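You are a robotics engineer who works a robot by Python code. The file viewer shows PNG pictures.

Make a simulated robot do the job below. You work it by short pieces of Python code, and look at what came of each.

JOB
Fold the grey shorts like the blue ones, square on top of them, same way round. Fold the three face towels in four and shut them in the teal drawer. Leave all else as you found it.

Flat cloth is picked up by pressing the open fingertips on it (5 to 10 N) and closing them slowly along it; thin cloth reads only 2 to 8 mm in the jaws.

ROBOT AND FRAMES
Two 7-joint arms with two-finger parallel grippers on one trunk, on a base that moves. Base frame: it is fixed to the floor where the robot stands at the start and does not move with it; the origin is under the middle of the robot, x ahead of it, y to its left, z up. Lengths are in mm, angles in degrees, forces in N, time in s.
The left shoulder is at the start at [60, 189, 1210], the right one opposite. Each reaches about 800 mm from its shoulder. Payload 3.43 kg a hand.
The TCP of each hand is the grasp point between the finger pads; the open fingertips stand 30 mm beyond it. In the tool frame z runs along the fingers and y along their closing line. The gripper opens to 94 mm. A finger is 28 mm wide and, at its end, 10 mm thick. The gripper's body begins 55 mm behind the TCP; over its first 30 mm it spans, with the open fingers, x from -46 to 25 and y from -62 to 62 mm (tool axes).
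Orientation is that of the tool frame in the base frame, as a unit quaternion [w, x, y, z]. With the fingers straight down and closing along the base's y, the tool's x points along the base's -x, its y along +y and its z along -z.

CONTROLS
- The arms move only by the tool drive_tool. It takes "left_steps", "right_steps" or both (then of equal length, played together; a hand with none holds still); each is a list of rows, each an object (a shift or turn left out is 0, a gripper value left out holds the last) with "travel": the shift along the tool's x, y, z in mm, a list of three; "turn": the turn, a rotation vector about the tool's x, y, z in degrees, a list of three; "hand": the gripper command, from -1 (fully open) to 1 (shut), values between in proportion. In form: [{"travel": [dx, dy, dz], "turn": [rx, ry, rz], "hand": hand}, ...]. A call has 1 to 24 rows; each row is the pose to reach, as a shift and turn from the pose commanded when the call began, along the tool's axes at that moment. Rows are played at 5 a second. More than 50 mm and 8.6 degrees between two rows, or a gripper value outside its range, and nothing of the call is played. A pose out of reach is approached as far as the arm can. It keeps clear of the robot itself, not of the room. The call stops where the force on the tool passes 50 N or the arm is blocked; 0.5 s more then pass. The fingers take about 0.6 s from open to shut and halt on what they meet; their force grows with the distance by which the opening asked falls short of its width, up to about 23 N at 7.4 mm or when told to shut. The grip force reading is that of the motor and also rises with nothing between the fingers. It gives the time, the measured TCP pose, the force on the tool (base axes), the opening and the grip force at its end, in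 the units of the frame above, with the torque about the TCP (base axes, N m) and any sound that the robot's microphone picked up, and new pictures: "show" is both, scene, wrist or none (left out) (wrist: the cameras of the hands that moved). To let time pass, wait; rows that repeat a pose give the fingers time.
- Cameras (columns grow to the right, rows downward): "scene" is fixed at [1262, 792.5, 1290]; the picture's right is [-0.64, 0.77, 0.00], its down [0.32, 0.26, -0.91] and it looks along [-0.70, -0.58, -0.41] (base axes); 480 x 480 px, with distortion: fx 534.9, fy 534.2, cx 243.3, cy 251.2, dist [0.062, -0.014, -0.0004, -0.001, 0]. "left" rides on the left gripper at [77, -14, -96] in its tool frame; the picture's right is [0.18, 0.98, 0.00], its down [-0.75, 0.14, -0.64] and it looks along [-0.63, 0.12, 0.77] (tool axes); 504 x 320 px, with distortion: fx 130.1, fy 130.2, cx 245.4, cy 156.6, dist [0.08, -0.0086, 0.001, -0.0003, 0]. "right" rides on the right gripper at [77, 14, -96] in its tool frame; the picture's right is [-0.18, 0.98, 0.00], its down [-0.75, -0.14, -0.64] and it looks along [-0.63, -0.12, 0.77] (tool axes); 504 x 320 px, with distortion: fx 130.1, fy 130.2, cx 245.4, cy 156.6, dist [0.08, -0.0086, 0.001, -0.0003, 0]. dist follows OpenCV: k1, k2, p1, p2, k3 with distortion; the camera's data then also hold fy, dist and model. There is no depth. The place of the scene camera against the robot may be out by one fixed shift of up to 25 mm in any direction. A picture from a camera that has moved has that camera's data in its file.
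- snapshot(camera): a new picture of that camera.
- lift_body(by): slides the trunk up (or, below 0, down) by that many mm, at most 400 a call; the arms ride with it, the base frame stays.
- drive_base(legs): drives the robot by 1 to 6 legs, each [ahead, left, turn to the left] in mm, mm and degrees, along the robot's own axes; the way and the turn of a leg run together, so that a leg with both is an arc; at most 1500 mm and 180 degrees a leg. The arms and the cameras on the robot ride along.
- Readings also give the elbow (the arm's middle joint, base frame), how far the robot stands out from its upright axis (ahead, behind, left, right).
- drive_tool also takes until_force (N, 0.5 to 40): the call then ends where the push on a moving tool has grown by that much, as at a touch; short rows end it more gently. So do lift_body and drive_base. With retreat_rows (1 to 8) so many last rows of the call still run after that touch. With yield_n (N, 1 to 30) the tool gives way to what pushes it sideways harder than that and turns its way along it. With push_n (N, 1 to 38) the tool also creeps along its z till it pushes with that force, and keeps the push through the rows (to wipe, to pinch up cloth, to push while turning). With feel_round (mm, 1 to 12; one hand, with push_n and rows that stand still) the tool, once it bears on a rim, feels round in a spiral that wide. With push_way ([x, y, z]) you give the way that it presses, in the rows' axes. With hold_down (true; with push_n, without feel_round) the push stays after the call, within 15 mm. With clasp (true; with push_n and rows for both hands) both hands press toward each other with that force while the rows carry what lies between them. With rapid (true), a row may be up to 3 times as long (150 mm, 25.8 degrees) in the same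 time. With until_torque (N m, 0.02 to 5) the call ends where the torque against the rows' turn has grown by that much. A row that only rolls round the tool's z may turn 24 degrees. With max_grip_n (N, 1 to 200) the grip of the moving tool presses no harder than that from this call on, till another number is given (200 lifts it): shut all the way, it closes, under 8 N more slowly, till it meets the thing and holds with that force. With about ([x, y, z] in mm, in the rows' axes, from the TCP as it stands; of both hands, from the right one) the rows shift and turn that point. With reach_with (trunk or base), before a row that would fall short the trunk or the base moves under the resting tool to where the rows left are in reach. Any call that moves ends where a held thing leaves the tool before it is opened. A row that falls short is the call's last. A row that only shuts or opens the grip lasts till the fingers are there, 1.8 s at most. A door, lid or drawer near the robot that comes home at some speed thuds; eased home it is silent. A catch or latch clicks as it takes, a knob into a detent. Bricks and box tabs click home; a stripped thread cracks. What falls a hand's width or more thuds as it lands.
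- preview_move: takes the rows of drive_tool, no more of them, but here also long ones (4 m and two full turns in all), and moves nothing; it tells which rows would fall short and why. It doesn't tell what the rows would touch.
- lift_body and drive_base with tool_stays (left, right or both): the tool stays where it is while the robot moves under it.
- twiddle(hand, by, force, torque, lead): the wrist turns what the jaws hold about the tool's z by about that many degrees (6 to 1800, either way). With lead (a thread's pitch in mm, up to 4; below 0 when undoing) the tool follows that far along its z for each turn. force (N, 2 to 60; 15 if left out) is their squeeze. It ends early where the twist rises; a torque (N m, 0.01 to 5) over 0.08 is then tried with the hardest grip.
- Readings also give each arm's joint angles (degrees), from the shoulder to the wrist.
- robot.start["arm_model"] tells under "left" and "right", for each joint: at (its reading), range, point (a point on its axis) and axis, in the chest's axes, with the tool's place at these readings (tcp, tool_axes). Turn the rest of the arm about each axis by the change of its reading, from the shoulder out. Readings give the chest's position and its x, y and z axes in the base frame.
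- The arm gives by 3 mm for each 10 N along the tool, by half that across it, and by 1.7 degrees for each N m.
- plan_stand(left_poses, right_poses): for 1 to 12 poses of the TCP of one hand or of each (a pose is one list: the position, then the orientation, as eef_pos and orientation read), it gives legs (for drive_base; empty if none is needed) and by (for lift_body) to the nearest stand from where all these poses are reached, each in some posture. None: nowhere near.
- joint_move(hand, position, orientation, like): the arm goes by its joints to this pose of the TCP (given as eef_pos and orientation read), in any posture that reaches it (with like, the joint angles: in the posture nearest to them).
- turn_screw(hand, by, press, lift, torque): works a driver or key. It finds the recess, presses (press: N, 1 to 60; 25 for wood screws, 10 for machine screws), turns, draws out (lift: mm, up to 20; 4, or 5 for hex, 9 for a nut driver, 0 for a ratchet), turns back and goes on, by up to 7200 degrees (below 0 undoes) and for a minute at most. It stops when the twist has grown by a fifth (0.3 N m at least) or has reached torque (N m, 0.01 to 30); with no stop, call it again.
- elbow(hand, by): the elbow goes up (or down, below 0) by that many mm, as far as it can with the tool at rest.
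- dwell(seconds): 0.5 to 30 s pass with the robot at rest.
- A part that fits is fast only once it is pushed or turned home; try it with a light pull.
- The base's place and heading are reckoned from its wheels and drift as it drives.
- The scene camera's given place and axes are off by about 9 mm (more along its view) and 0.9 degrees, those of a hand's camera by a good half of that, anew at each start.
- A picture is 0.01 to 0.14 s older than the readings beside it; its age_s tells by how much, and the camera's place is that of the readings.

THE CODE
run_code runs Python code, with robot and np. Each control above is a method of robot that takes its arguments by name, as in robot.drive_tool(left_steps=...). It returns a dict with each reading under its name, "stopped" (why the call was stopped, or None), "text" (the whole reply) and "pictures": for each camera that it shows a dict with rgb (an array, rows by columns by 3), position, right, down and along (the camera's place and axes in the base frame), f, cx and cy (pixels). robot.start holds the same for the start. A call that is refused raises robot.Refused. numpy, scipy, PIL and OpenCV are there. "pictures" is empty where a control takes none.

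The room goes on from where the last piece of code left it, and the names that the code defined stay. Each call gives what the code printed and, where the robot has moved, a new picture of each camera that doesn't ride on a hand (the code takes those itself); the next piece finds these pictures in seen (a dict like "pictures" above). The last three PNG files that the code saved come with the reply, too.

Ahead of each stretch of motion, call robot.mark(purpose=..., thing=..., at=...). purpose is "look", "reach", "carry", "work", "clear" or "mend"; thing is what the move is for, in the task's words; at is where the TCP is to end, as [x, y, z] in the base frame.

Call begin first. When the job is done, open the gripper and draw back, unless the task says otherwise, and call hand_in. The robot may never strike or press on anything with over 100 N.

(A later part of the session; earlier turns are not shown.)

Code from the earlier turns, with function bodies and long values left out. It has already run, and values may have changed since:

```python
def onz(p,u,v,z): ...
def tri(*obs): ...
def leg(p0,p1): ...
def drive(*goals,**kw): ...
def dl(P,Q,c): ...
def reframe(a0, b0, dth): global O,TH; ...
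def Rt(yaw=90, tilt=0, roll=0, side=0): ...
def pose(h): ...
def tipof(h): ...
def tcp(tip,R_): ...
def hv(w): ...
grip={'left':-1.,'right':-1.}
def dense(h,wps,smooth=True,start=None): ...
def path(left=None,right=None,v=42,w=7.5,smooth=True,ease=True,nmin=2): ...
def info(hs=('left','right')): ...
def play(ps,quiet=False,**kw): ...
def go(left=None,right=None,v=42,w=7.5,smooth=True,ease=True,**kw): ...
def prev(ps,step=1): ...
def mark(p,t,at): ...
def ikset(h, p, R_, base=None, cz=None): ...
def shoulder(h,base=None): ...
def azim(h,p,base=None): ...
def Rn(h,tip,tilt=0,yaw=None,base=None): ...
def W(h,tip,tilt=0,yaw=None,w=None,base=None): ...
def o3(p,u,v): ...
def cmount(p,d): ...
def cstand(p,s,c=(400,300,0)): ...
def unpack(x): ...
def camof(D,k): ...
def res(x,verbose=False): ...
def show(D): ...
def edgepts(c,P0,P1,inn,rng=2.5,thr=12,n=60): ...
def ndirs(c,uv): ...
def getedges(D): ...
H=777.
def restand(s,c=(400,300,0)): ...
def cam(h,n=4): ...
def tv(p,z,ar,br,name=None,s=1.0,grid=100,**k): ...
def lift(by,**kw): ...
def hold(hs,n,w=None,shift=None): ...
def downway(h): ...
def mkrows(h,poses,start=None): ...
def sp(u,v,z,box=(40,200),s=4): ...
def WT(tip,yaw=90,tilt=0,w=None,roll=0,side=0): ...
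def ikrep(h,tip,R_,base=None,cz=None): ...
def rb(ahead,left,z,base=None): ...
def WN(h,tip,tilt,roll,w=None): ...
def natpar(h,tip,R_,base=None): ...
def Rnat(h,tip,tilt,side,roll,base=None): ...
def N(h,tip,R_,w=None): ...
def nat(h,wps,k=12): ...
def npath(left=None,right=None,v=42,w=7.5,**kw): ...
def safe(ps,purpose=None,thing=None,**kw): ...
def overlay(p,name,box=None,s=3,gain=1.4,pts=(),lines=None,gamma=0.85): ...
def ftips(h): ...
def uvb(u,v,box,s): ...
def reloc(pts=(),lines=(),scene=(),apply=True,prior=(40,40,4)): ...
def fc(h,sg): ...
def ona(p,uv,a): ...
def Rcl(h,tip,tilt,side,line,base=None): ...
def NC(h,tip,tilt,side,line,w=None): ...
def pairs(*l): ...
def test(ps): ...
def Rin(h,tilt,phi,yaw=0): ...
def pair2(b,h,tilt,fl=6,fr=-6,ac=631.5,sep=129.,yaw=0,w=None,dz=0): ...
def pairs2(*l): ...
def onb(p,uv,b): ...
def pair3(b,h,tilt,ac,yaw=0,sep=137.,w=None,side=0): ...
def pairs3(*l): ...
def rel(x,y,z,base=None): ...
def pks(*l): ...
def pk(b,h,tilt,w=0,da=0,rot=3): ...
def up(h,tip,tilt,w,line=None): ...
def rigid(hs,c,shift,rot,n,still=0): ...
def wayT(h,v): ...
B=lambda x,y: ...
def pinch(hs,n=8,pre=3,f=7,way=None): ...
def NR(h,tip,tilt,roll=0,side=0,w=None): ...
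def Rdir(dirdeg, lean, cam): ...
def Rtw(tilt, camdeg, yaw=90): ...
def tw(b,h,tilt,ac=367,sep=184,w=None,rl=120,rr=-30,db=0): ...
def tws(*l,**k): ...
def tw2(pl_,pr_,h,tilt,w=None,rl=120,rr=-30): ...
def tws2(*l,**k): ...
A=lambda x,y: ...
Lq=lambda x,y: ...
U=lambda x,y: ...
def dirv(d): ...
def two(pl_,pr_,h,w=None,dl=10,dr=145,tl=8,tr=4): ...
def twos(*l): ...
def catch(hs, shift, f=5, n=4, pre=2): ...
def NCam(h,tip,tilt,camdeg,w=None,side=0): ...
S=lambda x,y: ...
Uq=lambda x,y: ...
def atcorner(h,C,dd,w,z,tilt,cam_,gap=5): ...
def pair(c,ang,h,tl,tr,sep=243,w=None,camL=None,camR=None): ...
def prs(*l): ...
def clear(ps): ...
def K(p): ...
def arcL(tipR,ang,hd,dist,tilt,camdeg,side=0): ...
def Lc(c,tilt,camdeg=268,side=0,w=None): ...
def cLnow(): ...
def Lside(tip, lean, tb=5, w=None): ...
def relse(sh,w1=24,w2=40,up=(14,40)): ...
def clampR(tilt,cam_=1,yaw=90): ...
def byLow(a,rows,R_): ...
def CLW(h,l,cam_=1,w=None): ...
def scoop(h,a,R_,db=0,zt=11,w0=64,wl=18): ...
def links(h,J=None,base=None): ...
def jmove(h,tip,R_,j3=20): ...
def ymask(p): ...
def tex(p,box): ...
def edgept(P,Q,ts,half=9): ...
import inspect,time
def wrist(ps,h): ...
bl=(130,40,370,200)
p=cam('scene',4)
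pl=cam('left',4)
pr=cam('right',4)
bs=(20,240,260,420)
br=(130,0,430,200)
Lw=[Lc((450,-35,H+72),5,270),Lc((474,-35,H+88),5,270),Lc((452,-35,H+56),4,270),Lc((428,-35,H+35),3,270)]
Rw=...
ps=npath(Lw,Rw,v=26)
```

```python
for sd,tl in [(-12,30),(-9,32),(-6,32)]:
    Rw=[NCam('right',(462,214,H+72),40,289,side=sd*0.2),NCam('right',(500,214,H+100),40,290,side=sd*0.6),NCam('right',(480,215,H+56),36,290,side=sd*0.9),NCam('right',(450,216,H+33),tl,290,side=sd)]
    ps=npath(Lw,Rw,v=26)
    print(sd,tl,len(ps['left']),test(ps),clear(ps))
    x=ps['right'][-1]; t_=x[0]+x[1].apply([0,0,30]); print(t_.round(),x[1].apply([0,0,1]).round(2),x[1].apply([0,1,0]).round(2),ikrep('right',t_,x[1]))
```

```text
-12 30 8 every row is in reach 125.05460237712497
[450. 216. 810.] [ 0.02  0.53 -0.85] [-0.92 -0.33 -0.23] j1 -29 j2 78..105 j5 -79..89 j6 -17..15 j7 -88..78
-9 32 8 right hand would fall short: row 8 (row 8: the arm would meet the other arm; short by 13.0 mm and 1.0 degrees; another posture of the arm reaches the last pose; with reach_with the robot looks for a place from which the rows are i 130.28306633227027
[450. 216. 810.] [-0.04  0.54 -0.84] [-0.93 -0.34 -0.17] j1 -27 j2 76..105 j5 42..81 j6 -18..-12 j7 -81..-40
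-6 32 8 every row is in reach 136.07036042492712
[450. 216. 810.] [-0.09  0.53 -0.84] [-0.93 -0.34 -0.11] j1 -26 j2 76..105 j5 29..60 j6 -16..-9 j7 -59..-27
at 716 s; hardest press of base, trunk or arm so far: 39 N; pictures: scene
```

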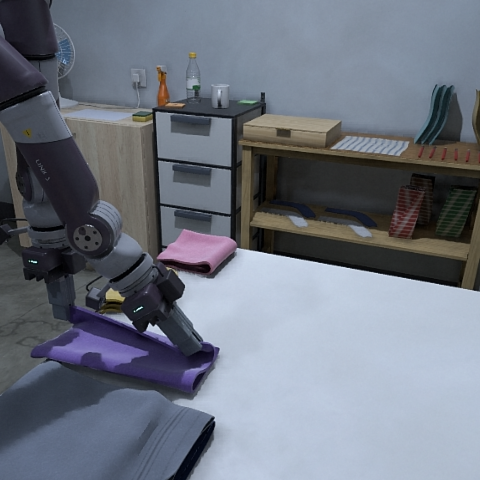

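```python
Lw=[Lc((450,-35,H+72),5,270),Lc((478,-35,H+86),5,270),Lc((462,-35,H+52),4,270),Lc((430,-35,H+35),3,270)]
Rw=[NCam('right',(462,214,H+74),37,290),NCam('right',(506,214,H+98),38,292),NCam('right',(492,215,H+56),36,292),NCam('right',(456,216,H+36),34,292)]
ps=npath(Lw,Rw,v=26)
print(len(ps['left']),test(ps),clear(ps))
r=safe(ps,'mend','purple face towel')
p=cam('scene',4); pl=cam('left',4); pr=cam('right',4)
overlay(p,'s.png',box=(20,240,260,420),s=4,gain=1.3,pts=ftips('right')+ftips('left'))
overlay(pl,'l.png',box=(130,40,370,200),s=4,gain=1.5,lines=[])
overlay(pr,'r.png',box=(130,0,430,200),s=3,gain=1.3,lines=[])
```

```text
9 every row is in reach 148.5261798672254
rows 9 t 718.1 stopped None ["left joints allow a turn about the tool's z of: [360.0, -140.0]", "right joints allow a turn about the tool's z of: [170.0, -170.0]", 'hardest press of base, trunk or arm so far: 39 N', 'stops so far: 1'] chest z 1300.6
left tip [430.9 -32.9 797.9] z [ 0.03  0.05 -1.  ] F [0.5 1.2 0.6] w 2.7 g 23.0 J [-29, 60, 45, 80, -1, -8, 32]
right tip [456.  216.  812.6] z [-0.2   0.52 -0.83] F [-1.2 -1.9  0.1] w 3.7 g 23.1 J [-22, 79, 30, 50, 0, -12, -1]
at 718 s; hardest press of base, trunk or arm so far: 39 N; pictures: scene, s.png, l.png, r.png
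```

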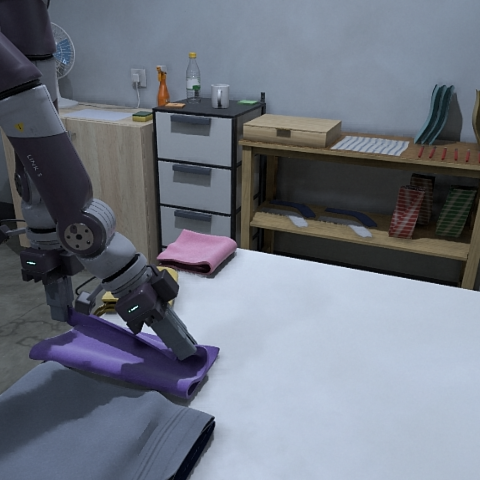

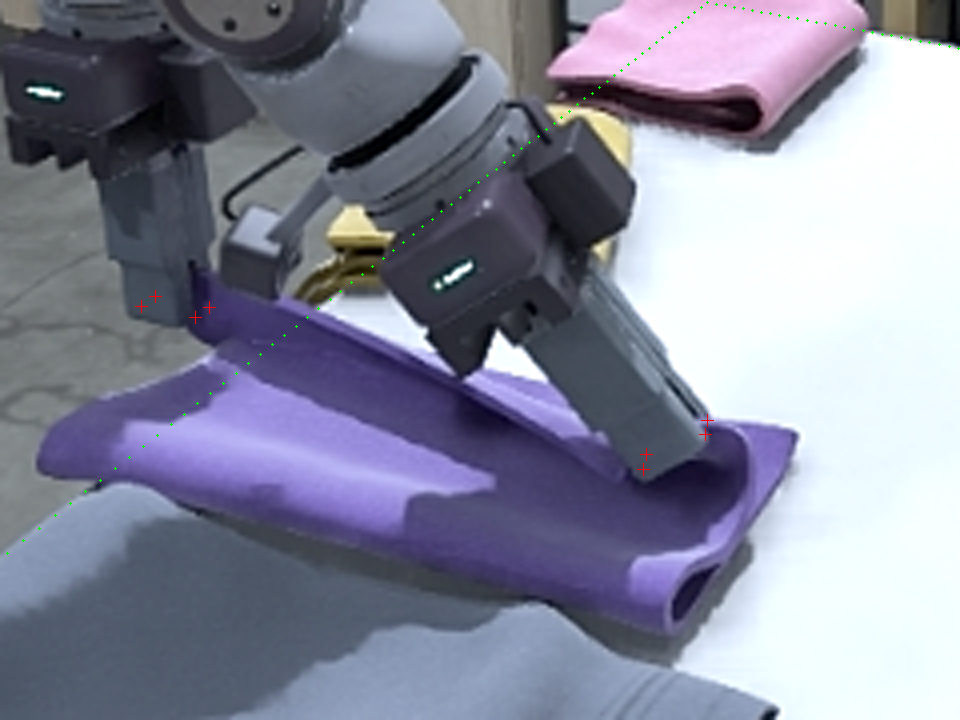

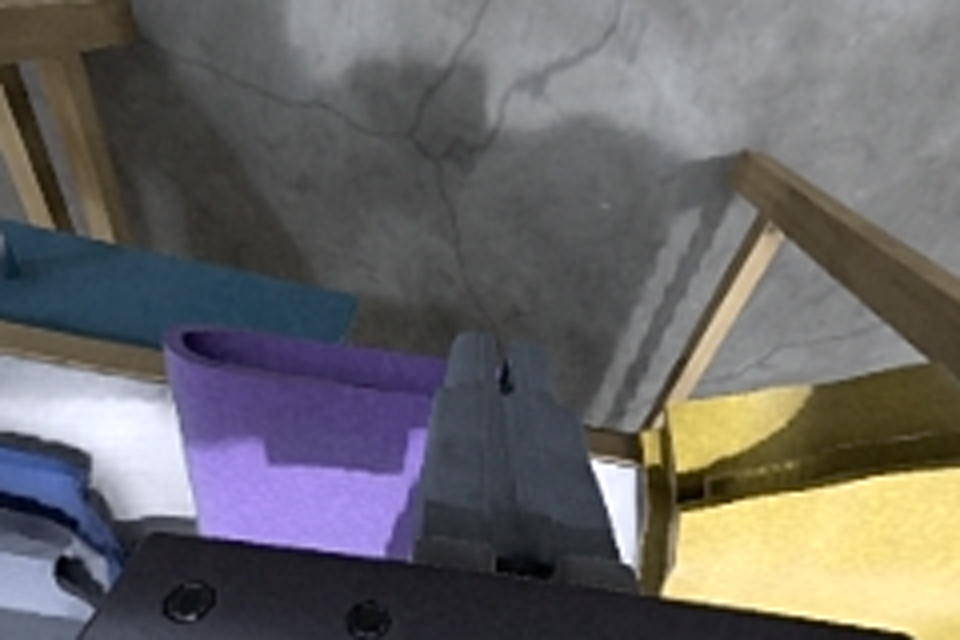

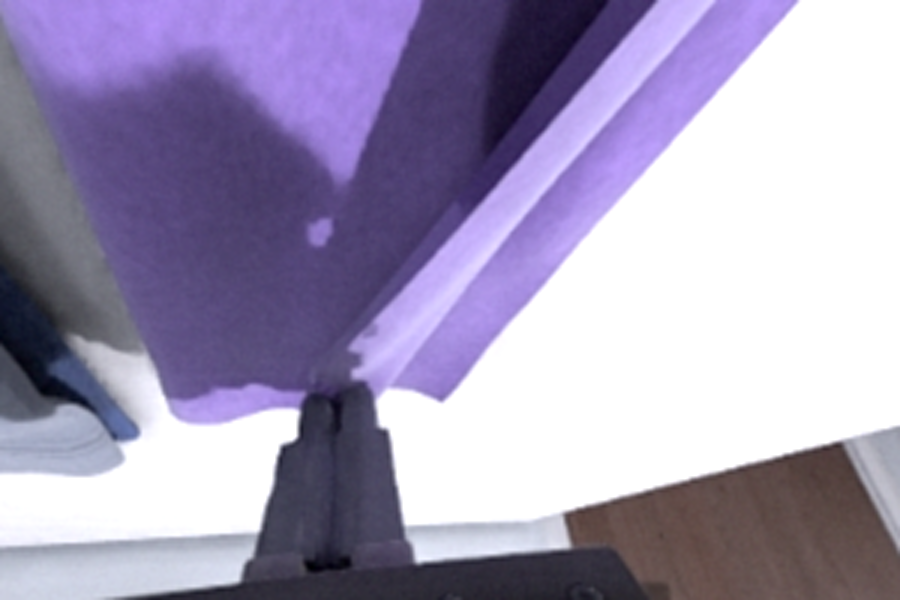

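```python
bs=(20,240,260,420); br=(130,0,430,200); bl=(130,40,370,200)
print('far fold',tri((p,)+uvb(672,622,bs,4),(pr,)+uvb(172,408,br,3)), 'near',tri((p,)+uvb(37,462,bs,4),(pl,)+uvb(166,338,bl,4)))
pL,RL=pose('left'); pR,RR=pose('right')
sL=np.array([-5,-2,0.]); sR=np.array([-28,-2,-3.])
ps={'left':[(pL+sL*0.5,RL,1.0)],'right':[(pR+sR*0.5+[0,0,3],RR,1.0)]}
ps={h:[(x[0],x[1],grip[h]) for x in v] for h,v in ps.items()}
e=relse({'left':sL,'right':sR},w1=26,w2=44,up=(20,55,85))
for h in ps: ps[h]+=e[h]
r=safe(ps,'clear','purple face towel')
p=cam('scene',4); pl=cam('left',4); pr=cam('right',4)
overlay(p,'s.png',box=(20,240,260,420),s=4,gain=1.3)
tv(pl,H+8,(340,600),(-70,290),'t.png',s=2.5,grid=50,gain=1.3)
tv(p,H+8,(340,600),(-70,290),'t2.png',s=2.5,grid=50,gain=1.3)
```

```text
far fold (array([521.9, 250.1, 793. ]), [2.1, 2.1]) near (array([524.9, -20.1, 784.8]), [1.7, 1.7])
rows 7 t 720.1 stopped None ["left joints allow a turn about the tool's z of: [360.0, -300.0]", "right joints allow a turn about the tool's z of: [330.0, -160.0]", 'hardest press of base, trunk or arm so far: 39 N', 'stops so far: 1'] chest z 1300.5
left tip [425.5 -36.1 882.9] z [ 0.03  0.05 -1.  ] F [ 0.2 -0.6  0.6] w 43.7 g 0.0 J [-29, 42, 46, 95, 0, -6, 30]
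right tip [428.9 214.1 895.1] z [-0.2   0.52 -0.83] F [-1.4 -0.2 -0.2] w 43.7 g 0.1 J [-25, 62, 33, 62, 8, -11, -7]
at 720 s; hardest press of base, trunk or arm so far: 39 N; pictures: scene, s.png, t.png, t2.png
```

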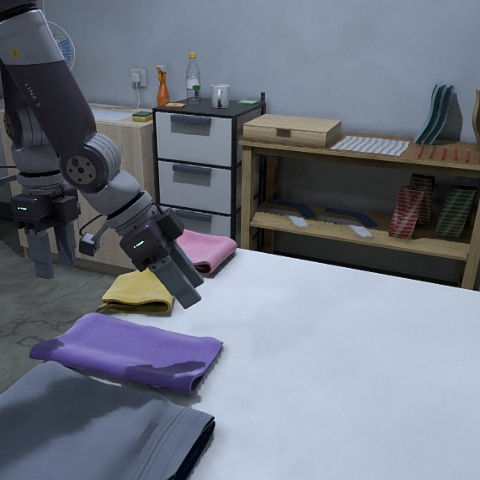

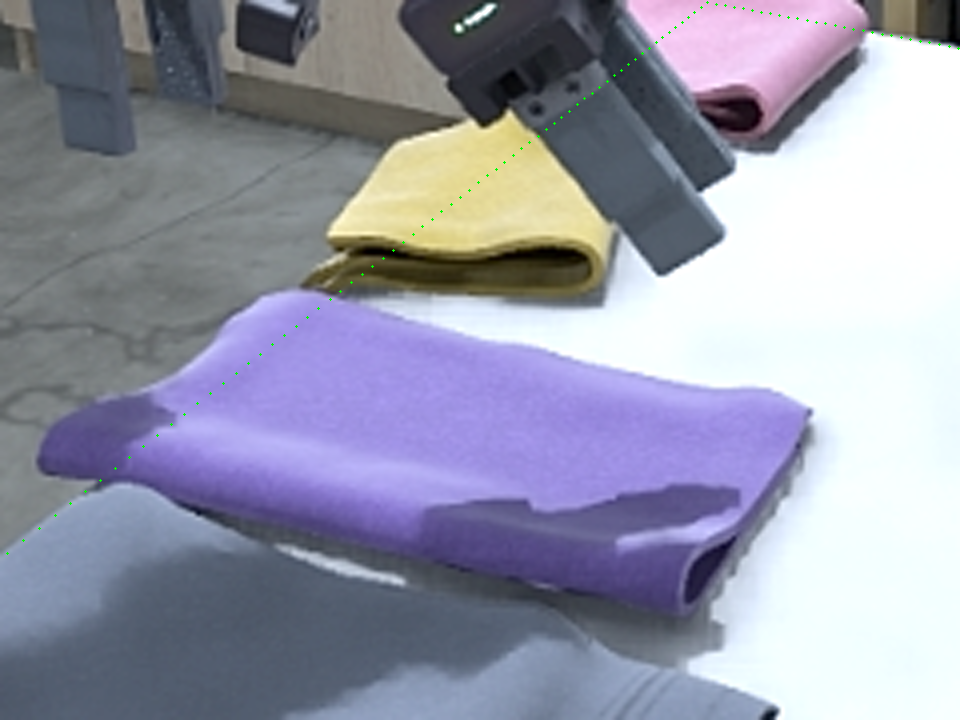

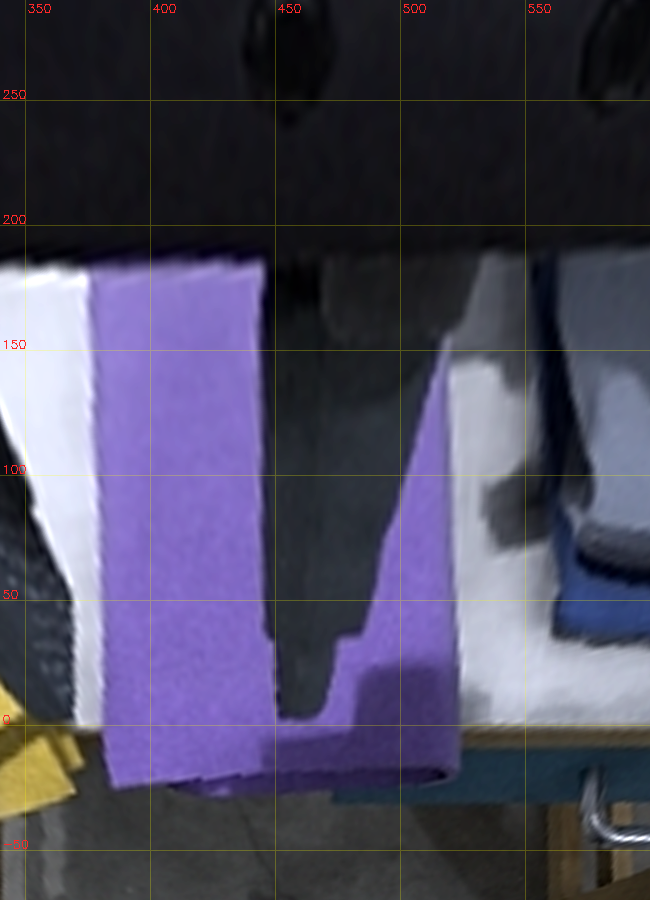

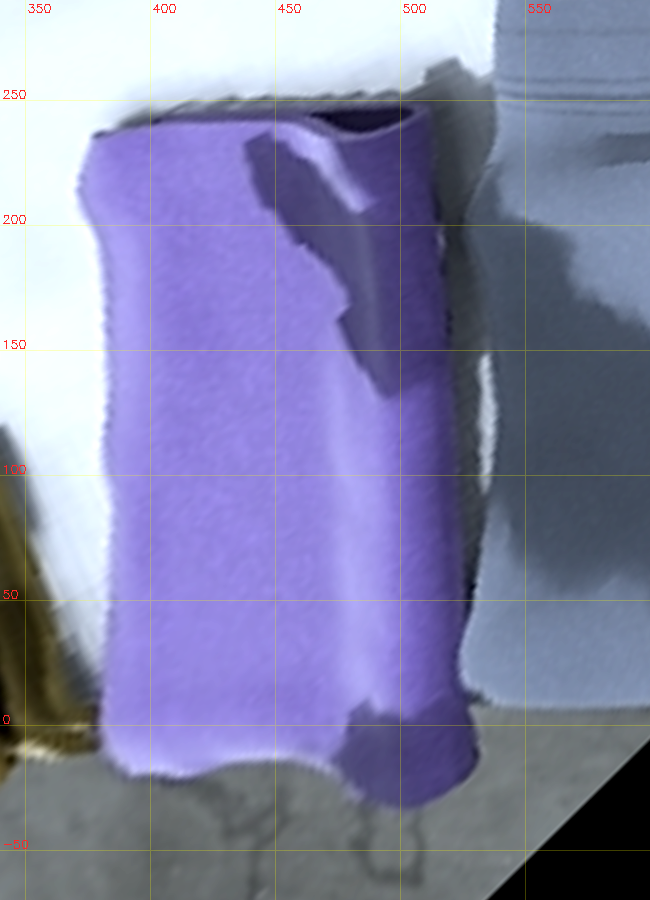

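```python
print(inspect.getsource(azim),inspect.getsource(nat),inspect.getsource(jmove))
a0=452
R55=clampR(55,1); print('x',R55.apply([1,0,0]).round(2),'y',R55.apply([0,1,0]).round(2))
for base in [(615,-380,90),(615,-420,90),(615,-460,90)]:
  for cz in (1300,1240):
    print(base,cz)
    for (b,z,tl) in [(-30,7,55),(-1,11,55),(-40,215,40),(150,115,33),(35,72,45),(5,30,55)]:
        t_=np.array([a0,b,H+z]);R_=clampR(tl,1); Wp=t_-R_.apply([0,0,235]); print('   ',b,z,tl,'wrist ahead',round(Wp[1]-base[1]),ikrep('left',t_,R_,np.array(base,float),cz))
```

```text
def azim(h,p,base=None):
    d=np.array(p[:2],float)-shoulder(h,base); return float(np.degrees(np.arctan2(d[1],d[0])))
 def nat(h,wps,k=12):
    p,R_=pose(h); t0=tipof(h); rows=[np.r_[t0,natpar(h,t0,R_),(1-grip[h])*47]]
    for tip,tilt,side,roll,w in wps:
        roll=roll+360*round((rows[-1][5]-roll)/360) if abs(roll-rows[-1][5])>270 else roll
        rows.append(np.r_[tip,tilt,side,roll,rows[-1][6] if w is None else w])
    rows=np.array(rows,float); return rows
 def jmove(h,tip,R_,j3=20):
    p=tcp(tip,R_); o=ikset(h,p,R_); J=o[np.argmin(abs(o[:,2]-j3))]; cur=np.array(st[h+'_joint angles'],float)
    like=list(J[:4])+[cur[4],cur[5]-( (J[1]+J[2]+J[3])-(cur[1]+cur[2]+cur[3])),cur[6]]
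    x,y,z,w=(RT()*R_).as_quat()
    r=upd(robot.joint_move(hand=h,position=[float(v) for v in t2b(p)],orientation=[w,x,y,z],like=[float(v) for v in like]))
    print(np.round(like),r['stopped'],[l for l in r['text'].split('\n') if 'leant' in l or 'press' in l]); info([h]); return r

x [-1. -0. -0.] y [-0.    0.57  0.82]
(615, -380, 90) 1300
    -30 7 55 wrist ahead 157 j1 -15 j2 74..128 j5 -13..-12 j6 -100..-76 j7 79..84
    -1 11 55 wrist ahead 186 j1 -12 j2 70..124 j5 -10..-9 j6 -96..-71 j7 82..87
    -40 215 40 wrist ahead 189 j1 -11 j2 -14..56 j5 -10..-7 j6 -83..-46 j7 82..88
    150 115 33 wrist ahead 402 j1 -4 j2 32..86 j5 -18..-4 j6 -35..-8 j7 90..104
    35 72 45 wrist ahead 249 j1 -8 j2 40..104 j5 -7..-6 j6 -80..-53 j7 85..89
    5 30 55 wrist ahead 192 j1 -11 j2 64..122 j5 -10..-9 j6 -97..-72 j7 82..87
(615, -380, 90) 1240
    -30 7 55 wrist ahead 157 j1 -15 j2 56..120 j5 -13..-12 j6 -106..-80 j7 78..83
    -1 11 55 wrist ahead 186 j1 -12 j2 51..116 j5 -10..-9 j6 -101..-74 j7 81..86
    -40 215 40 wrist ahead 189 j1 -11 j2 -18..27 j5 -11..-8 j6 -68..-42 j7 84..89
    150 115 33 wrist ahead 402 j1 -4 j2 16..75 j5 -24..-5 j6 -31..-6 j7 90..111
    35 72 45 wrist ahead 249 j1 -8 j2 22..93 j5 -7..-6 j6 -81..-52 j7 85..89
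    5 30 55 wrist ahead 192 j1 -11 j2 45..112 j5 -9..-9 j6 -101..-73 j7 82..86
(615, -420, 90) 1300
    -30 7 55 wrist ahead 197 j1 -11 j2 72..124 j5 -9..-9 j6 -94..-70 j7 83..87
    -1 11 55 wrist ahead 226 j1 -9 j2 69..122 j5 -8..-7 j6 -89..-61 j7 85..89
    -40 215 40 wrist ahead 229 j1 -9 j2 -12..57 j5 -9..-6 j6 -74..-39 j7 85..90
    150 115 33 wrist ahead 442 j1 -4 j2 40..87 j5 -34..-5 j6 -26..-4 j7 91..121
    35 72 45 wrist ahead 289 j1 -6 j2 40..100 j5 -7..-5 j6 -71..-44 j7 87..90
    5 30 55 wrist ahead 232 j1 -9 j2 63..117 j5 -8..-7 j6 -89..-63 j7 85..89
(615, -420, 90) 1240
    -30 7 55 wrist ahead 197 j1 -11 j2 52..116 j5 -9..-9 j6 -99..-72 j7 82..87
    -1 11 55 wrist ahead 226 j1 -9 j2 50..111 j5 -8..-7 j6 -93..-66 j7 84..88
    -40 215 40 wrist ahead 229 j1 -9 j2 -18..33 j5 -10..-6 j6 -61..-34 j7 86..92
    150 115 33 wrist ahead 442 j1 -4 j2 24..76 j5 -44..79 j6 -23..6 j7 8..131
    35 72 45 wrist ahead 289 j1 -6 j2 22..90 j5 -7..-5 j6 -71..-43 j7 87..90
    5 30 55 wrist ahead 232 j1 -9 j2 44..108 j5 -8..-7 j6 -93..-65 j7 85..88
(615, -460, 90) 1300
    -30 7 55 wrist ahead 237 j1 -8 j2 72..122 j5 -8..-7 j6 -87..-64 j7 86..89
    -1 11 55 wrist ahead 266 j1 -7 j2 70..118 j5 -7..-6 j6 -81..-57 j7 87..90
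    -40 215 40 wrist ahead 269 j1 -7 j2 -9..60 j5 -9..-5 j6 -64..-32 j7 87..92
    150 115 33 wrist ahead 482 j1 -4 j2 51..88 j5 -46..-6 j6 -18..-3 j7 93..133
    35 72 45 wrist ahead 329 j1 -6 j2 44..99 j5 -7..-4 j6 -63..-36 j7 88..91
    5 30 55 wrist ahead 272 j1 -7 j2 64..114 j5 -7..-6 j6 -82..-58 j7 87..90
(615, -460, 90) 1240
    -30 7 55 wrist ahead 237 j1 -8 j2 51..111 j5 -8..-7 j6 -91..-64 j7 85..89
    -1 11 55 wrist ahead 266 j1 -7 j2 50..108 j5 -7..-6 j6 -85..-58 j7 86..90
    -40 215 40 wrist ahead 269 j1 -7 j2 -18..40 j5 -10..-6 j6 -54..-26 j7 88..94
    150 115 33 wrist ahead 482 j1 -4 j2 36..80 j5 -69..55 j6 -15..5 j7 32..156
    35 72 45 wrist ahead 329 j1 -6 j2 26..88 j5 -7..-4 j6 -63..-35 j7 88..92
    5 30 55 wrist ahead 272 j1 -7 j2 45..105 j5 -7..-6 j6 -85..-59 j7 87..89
at 720 s; hardest press of base, trunk or arm so far: 39 N; pictures: none, as the robot has not moved
```

```python
mark('reach','purple face towel',(593,-118,913))
r=drive((630,-440,90))
info()
p=cam('scene',4); pl=cam('left',4); pr=cam('right',4)
overlay(pl,'l.png',s=2.5,gain=1.3)
overlay(pr,'r.png',s=2.5,gain=1.3)
overlay(p,'s.png',s=2,gain=1.2,pts=ftips('right')+ftips('left'))
```

```text
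legs [[ -80.4 -168.9    1.2]] stopped None base [ 630.6 -448.9   90. ]
left tip [ 587.9 -120.6  882.5] z [ 0.03  0.05 -1.  ] F [0. 0. 1.] w 43.7 g 0.1 J [-29, 42, 46, 95, 0, -6, 30]
right tip [585.  129.1 895. ] z [-0.22  0.51 -0.83] F [-1.4 -0.5 -0.2] w 43.7 g 0.0 J [-25, 62, 33, 62, 8, -11, -7]
at 722 s; hardest press of base, trunk or arm so far: 39 N; pictures: scene, l.png, r.png, s.png
```

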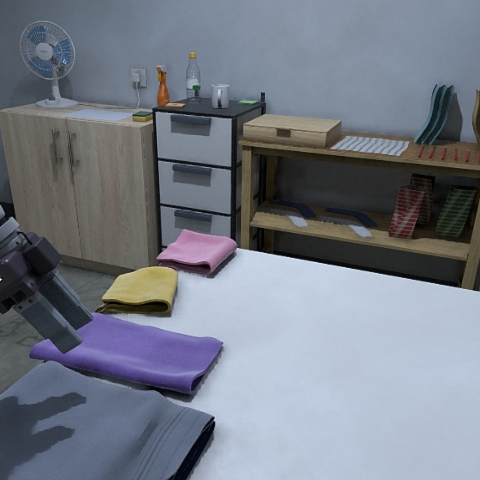

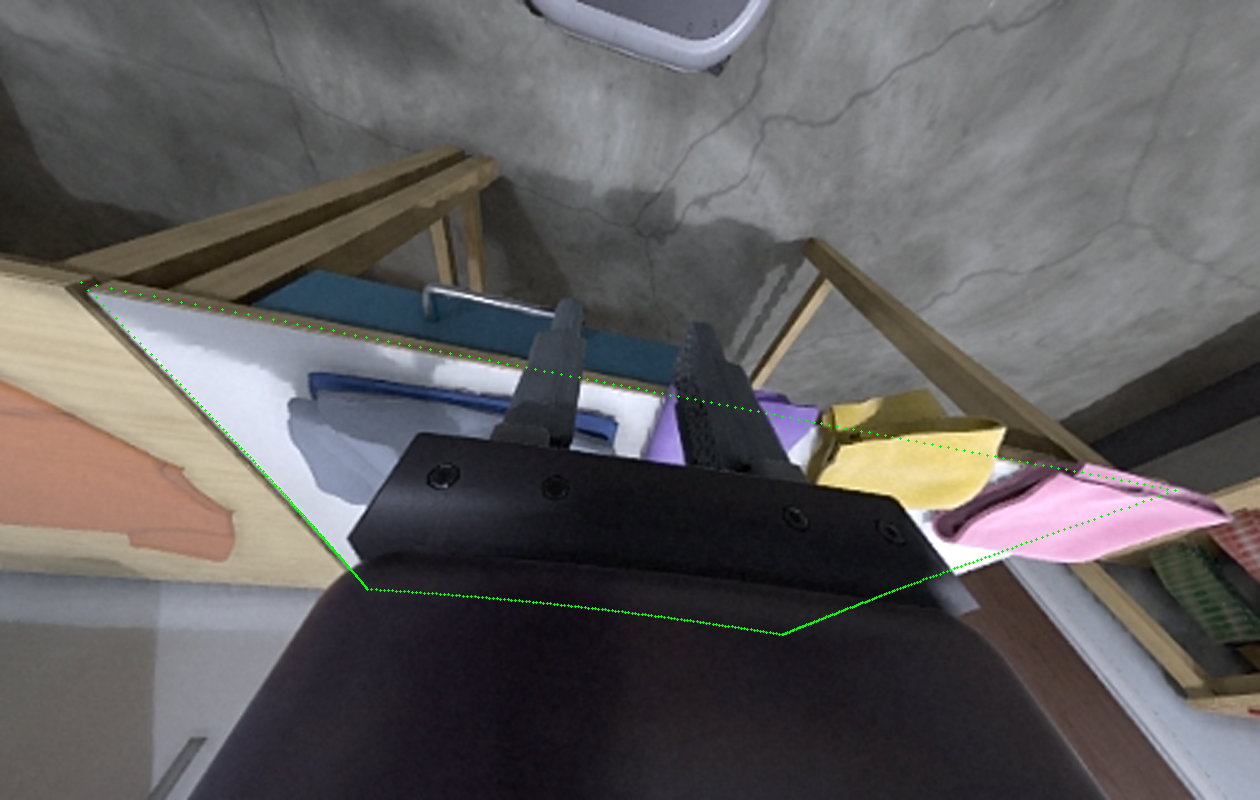

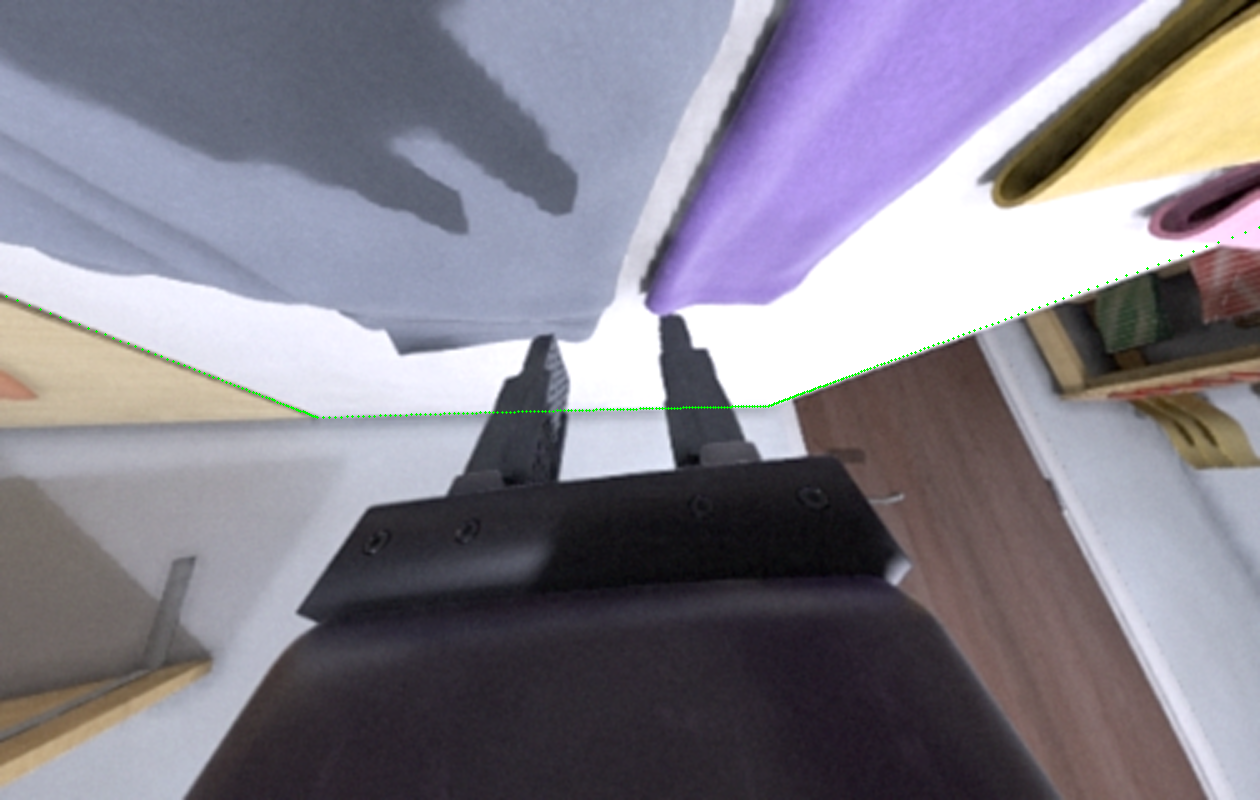

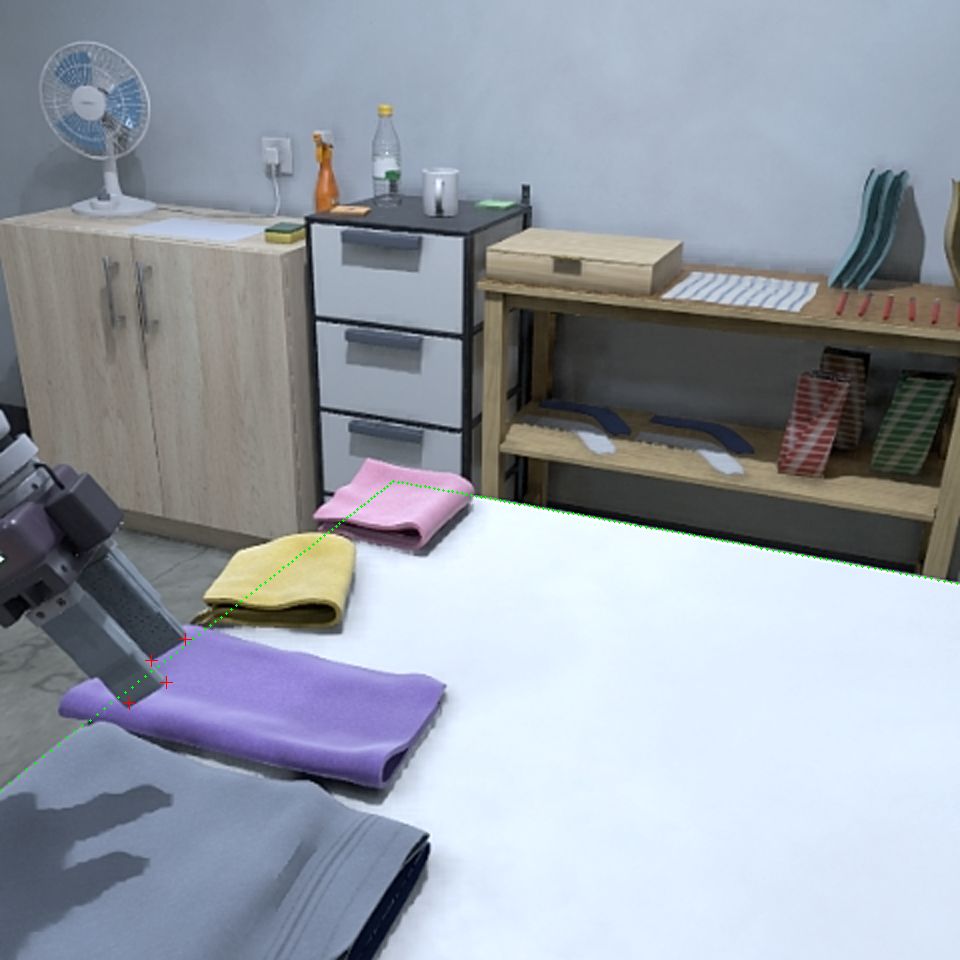

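```python
pl_a=pl
R55=clampR(55,1); a0=452
tpre=byLow(a0,[(-48,-19,64)],R55)[0]; tpre=tpre[0]+R55.apply([0,0,30])
Lw=[N('left',np.array([500,-98,H+72.]),Rt(80,30,62),58),N('left',tpre+[0,-18,8],R55,64),N('left',tpre,R55,64)]
Rw=[N('right',np.array([680,50,H+150.]),Rt(104,40,-35),44),N('right',np.array([745,-45,H+140.]),Rt(98,48,-80),50),N('right',np.array([750,-55,H+135.]),Rt(98,50,-85),50)]
print([np.round(x[1:4]) for x in Lw],[np.round(x[1:4]) for x in Rw],np.round(natpar('left',tipof('left'),pose('left')[1])),np.round(natpar('right',tipof('right'),pose('right')[1])))
ps=npath(Lw,Rw)
print(len(ps['left']),test(ps),clear(ps)); print(wrist(ps,'left').tolist()); print(wrist(ps,'right').tolist())
```

```text
[array([30.,  1., 61.]), array([55.,  1., 89.]), array([55.,  1., 89.])] [array([ 40.,  -2., -32.]), array([ 48.,  -3., -77.]), array([ 50.,  -3., -83.])] [  3.   0. -30.] [34. -1.  0.]
19 every row is in reach 156.1370033895415
[[315.0, 53.0, -184.0], [311.0, 61.0, -184.0], [307.0, 69.0, -186.0], [302.0, 78.0, -188.0], [296.0, 87.0, -191.0], [289.0, 97.0, -196.0], [281.0, 107.0, -201.0], [272.0, 117.0, -208.0], [263.0, 127.0, -217.0], [252.0, 137.0, -227.0], [242.0, 146.0, -239.0], [231.0, 154.0, -254.0], [218.0, 162.0, -273.0], [207.0, 169.0, -296.0], [200.0, 173.0, -320.0], [197.0, 176.0, -343.0], [201.0, 178.0, -363.0], [213.0, 179.0, -376.0], [227.0, 179.0, -381.0]]
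[[457.0, -7.0, -208.0], [455.0, -11.0, -203.0], [451.0, -16.0, -200.0], [445.0, -22.0, -196.0], [438.0, -28.0, -193.0], [430.0, -35.0, -191.0], [420.0, -43.0, -190.0], [408.0, -51.0, -189.0], [394.0, -60.0, -189.0], [379.0, -69.0, -190.0], [363.0, -79.0, -192.0], [346.0, -89.0, -195.0], [328.0, -99.0, -198.0], [308.0, -108.0, -202.0], [287.0, -117.0, -207.0], [267.0, -126.0, -213.0], [247.0, -133.0, -220.0], [227.0, -140.0, -229.0], [216.0, -144.0, -237.0]]
at 722 s; hardest press of base, trunk or arm so far: 39 N; pictures: scene
```

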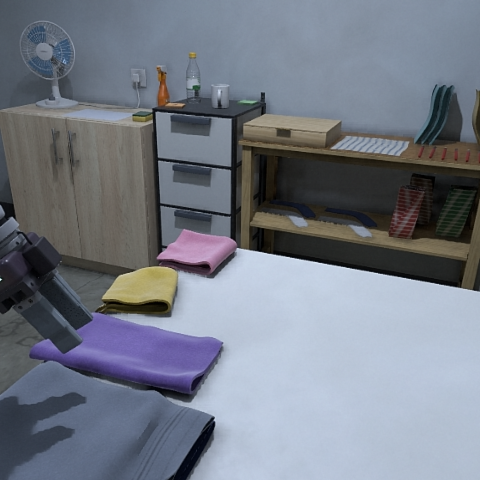

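```python
Rw=[N('right',np.array([690,55,H+150.]),Rt(102,40,-35),44),N('right',np.array([765,-35,H+140.]),Rt(96,48,-80),50),N('right',np.array([772,-45,H+135.]),Rt(96,50,-85),50)]
ps=npath(Lw,Rw)
mark('reach','purple face towel',ps['left'][-1][0])
r=safe(ps)
p=cam('scene',4); pl=cam('left',4); pr=cam('right',4)
overlay(p,'s.png',box=(0,240,240,420),s=4,gain=1.3,pts=ftips('left'))
overlay(pl,'l.png',s=2.5,gain=1.3)
overlay(pr,'r.png',s=2.5,gain=1.3)
```

```text
rows 19 t 726.3 stopped None ["left joints allow a turn about the tool's z of: [80.0, -260.0]", "right joints allow a turn about the tool's z of: [250.0, -90.0]", 'hardest press of base, trunk or arm so far: 39 N', 'stops so far: 1'] chest z 1300.6
left tip [451.2 -30.  784. ] z [-0.    0.82 -0.57] F [-0.3 -0.7  0.7] w 62.7 g 0.0 J [-3, 79, 63, 59, 3, -76, -89]
right tip [771.1 -45.3 911.8] z [-0.08  0.76 -0.64] F [-1.8 -0.9  0.8] w 49.7 g 0.1 J [-11, 45, 66, 94, 4, -75, -83]
at 726 s; hardest press of base, trunk or arm so far: 39 N; pictures: scene, s.png, l.png, r.png
```

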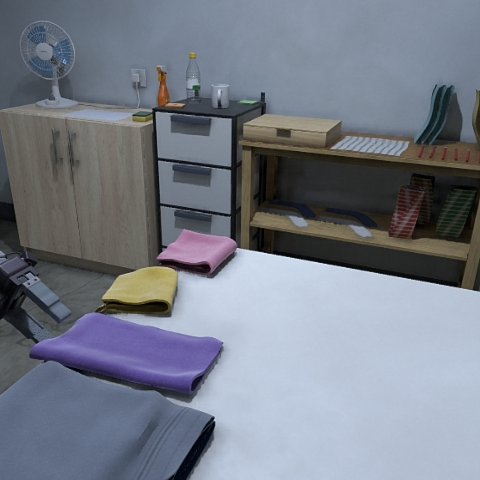

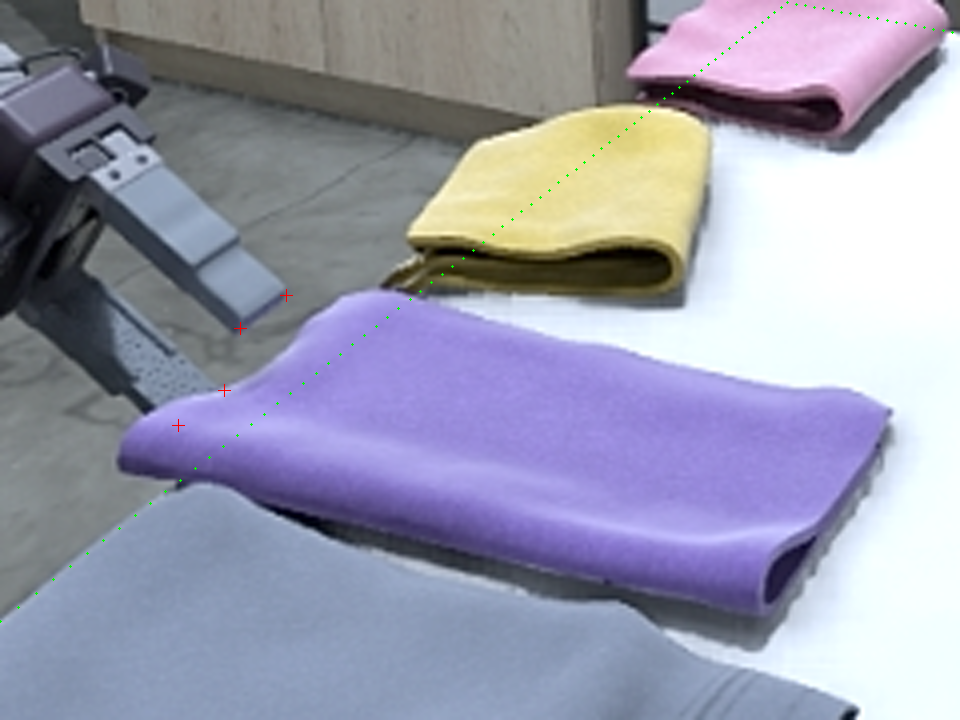

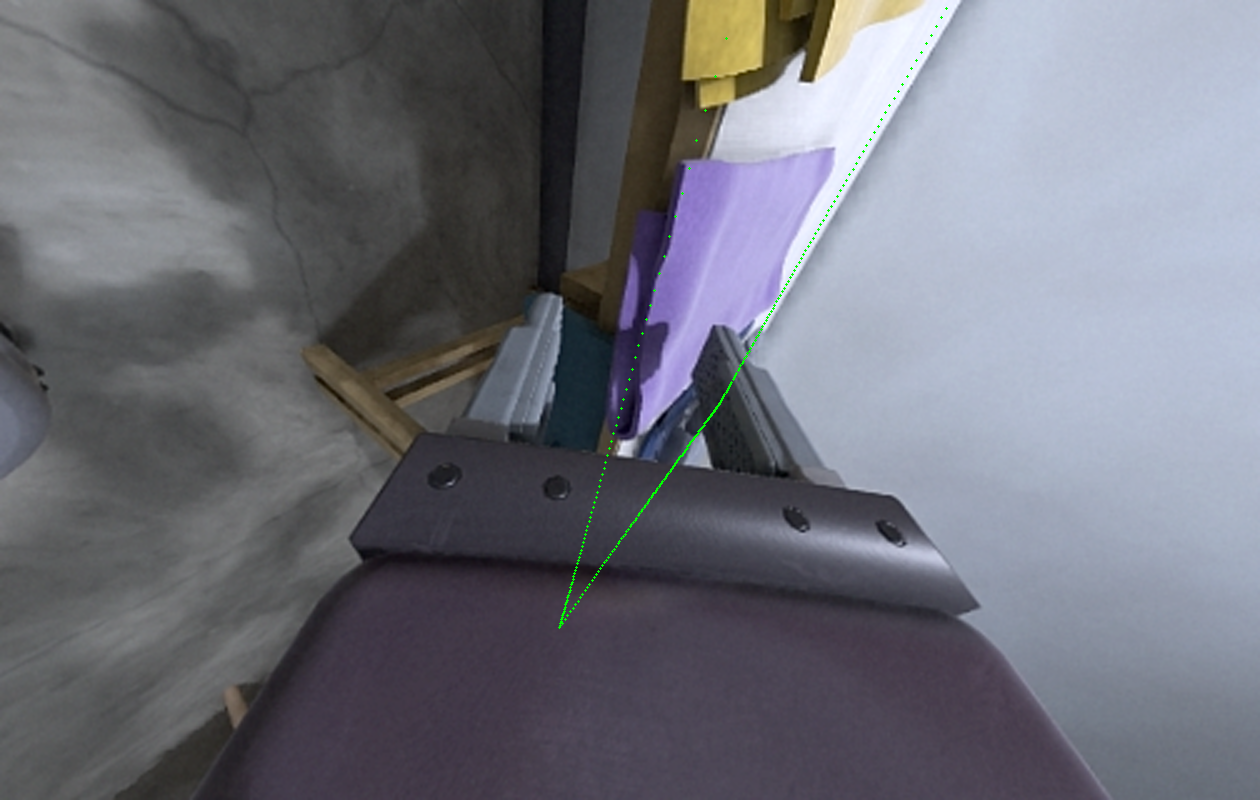

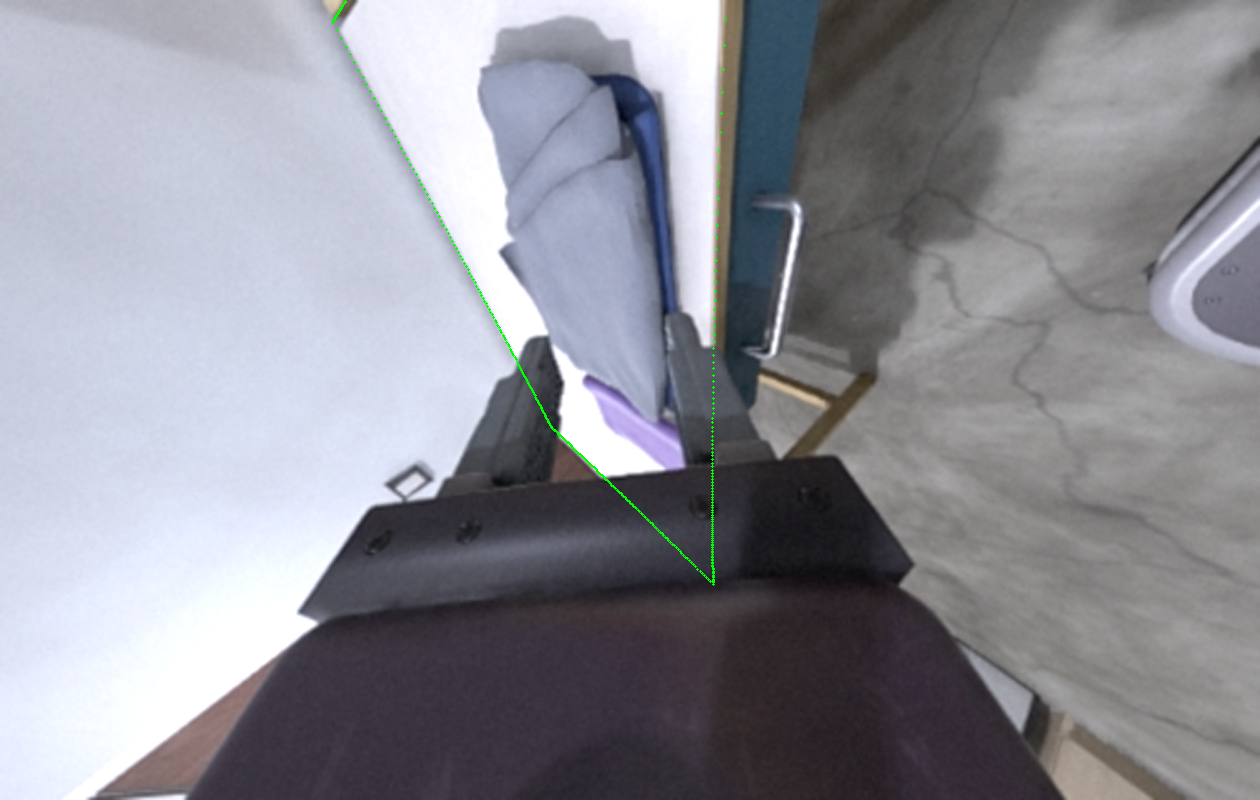

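```python
pr_a=pr
overlay(pl,'l.png',box=(200,50,320,190),s=7,gain=1.5,pts=ftips('left')+[np.array([452,b,z]) for b,z in[(0,H+5),(-25,H+5),(-25,H-15)]])
for uv in [(250,116),(248,128),(258,128),(252,110)]: print(uv,ona(pl,uv,452))
```

```text
(250, 116) [452.  18. 752.]
(248, 128) [452. -15. 771.]
(258, 128) [452.  -3. 779.]
(252, 110) [452.  40. 741.]
at 726 s; hardest press of base, trunk or arm so far: 39 N; pictures: l.png
```

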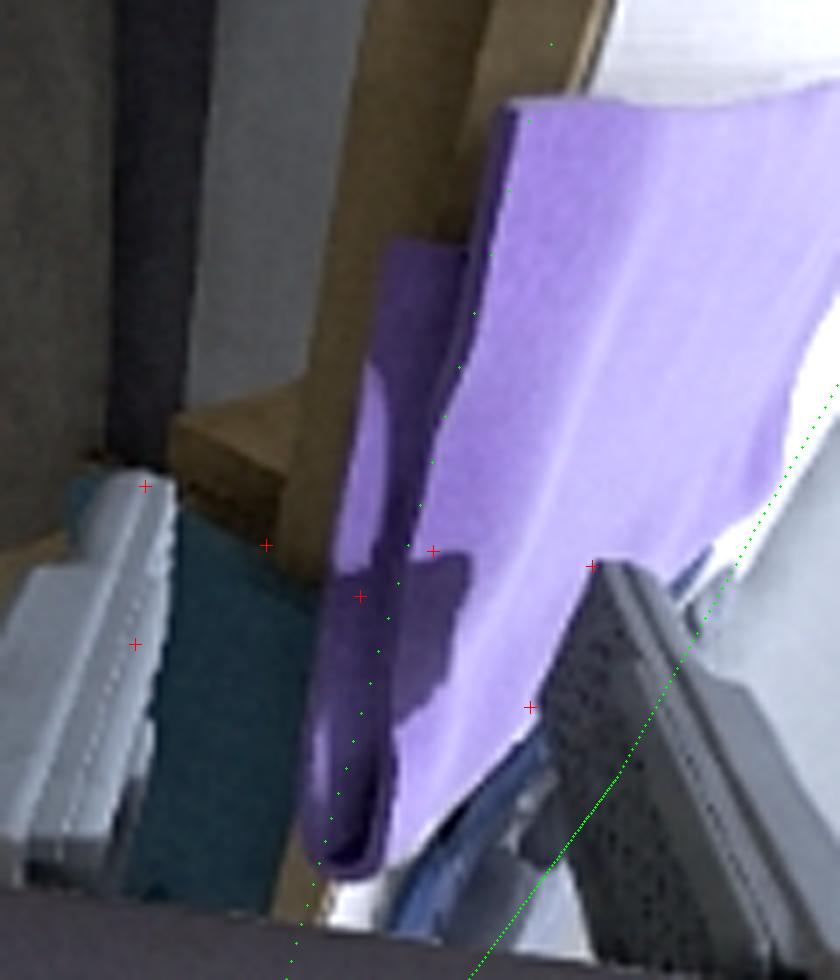

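```python
ps=scoop('left',452,R55)
r=safe(ps,'reach','purple face towel')
p=cam('scene',4); pl=cam('left',4)
overlay(p,'s.png',box=(0,240,240,420),s=4,gain=1.3,pts=ftips('left'))
overlay(pl,'l.png',box=(200,30,320,190),s=6,gain=1.5,lines=[])
```

```text
rows 6 t 728.3 stopped None ["left joints allow a turn about the tool's z of: [80.0, -260.0]", 'hardest press of base, trunk or arm so far: 39 N', 'stops so far: 1'] chest z 1300.6
left tip [ 4.521e+02 -6.000e-01  7.888e+02] z [-0.    0.82 -0.57] F [-0.8  0.4  1.8] w 7.6 g 19.9 J [-3, 78, 60, 58, 3, -72, -89]
at 728 s; hardest press of base, trunk or arm so far: 39 N; pictures: scene, s.png, l.png
```

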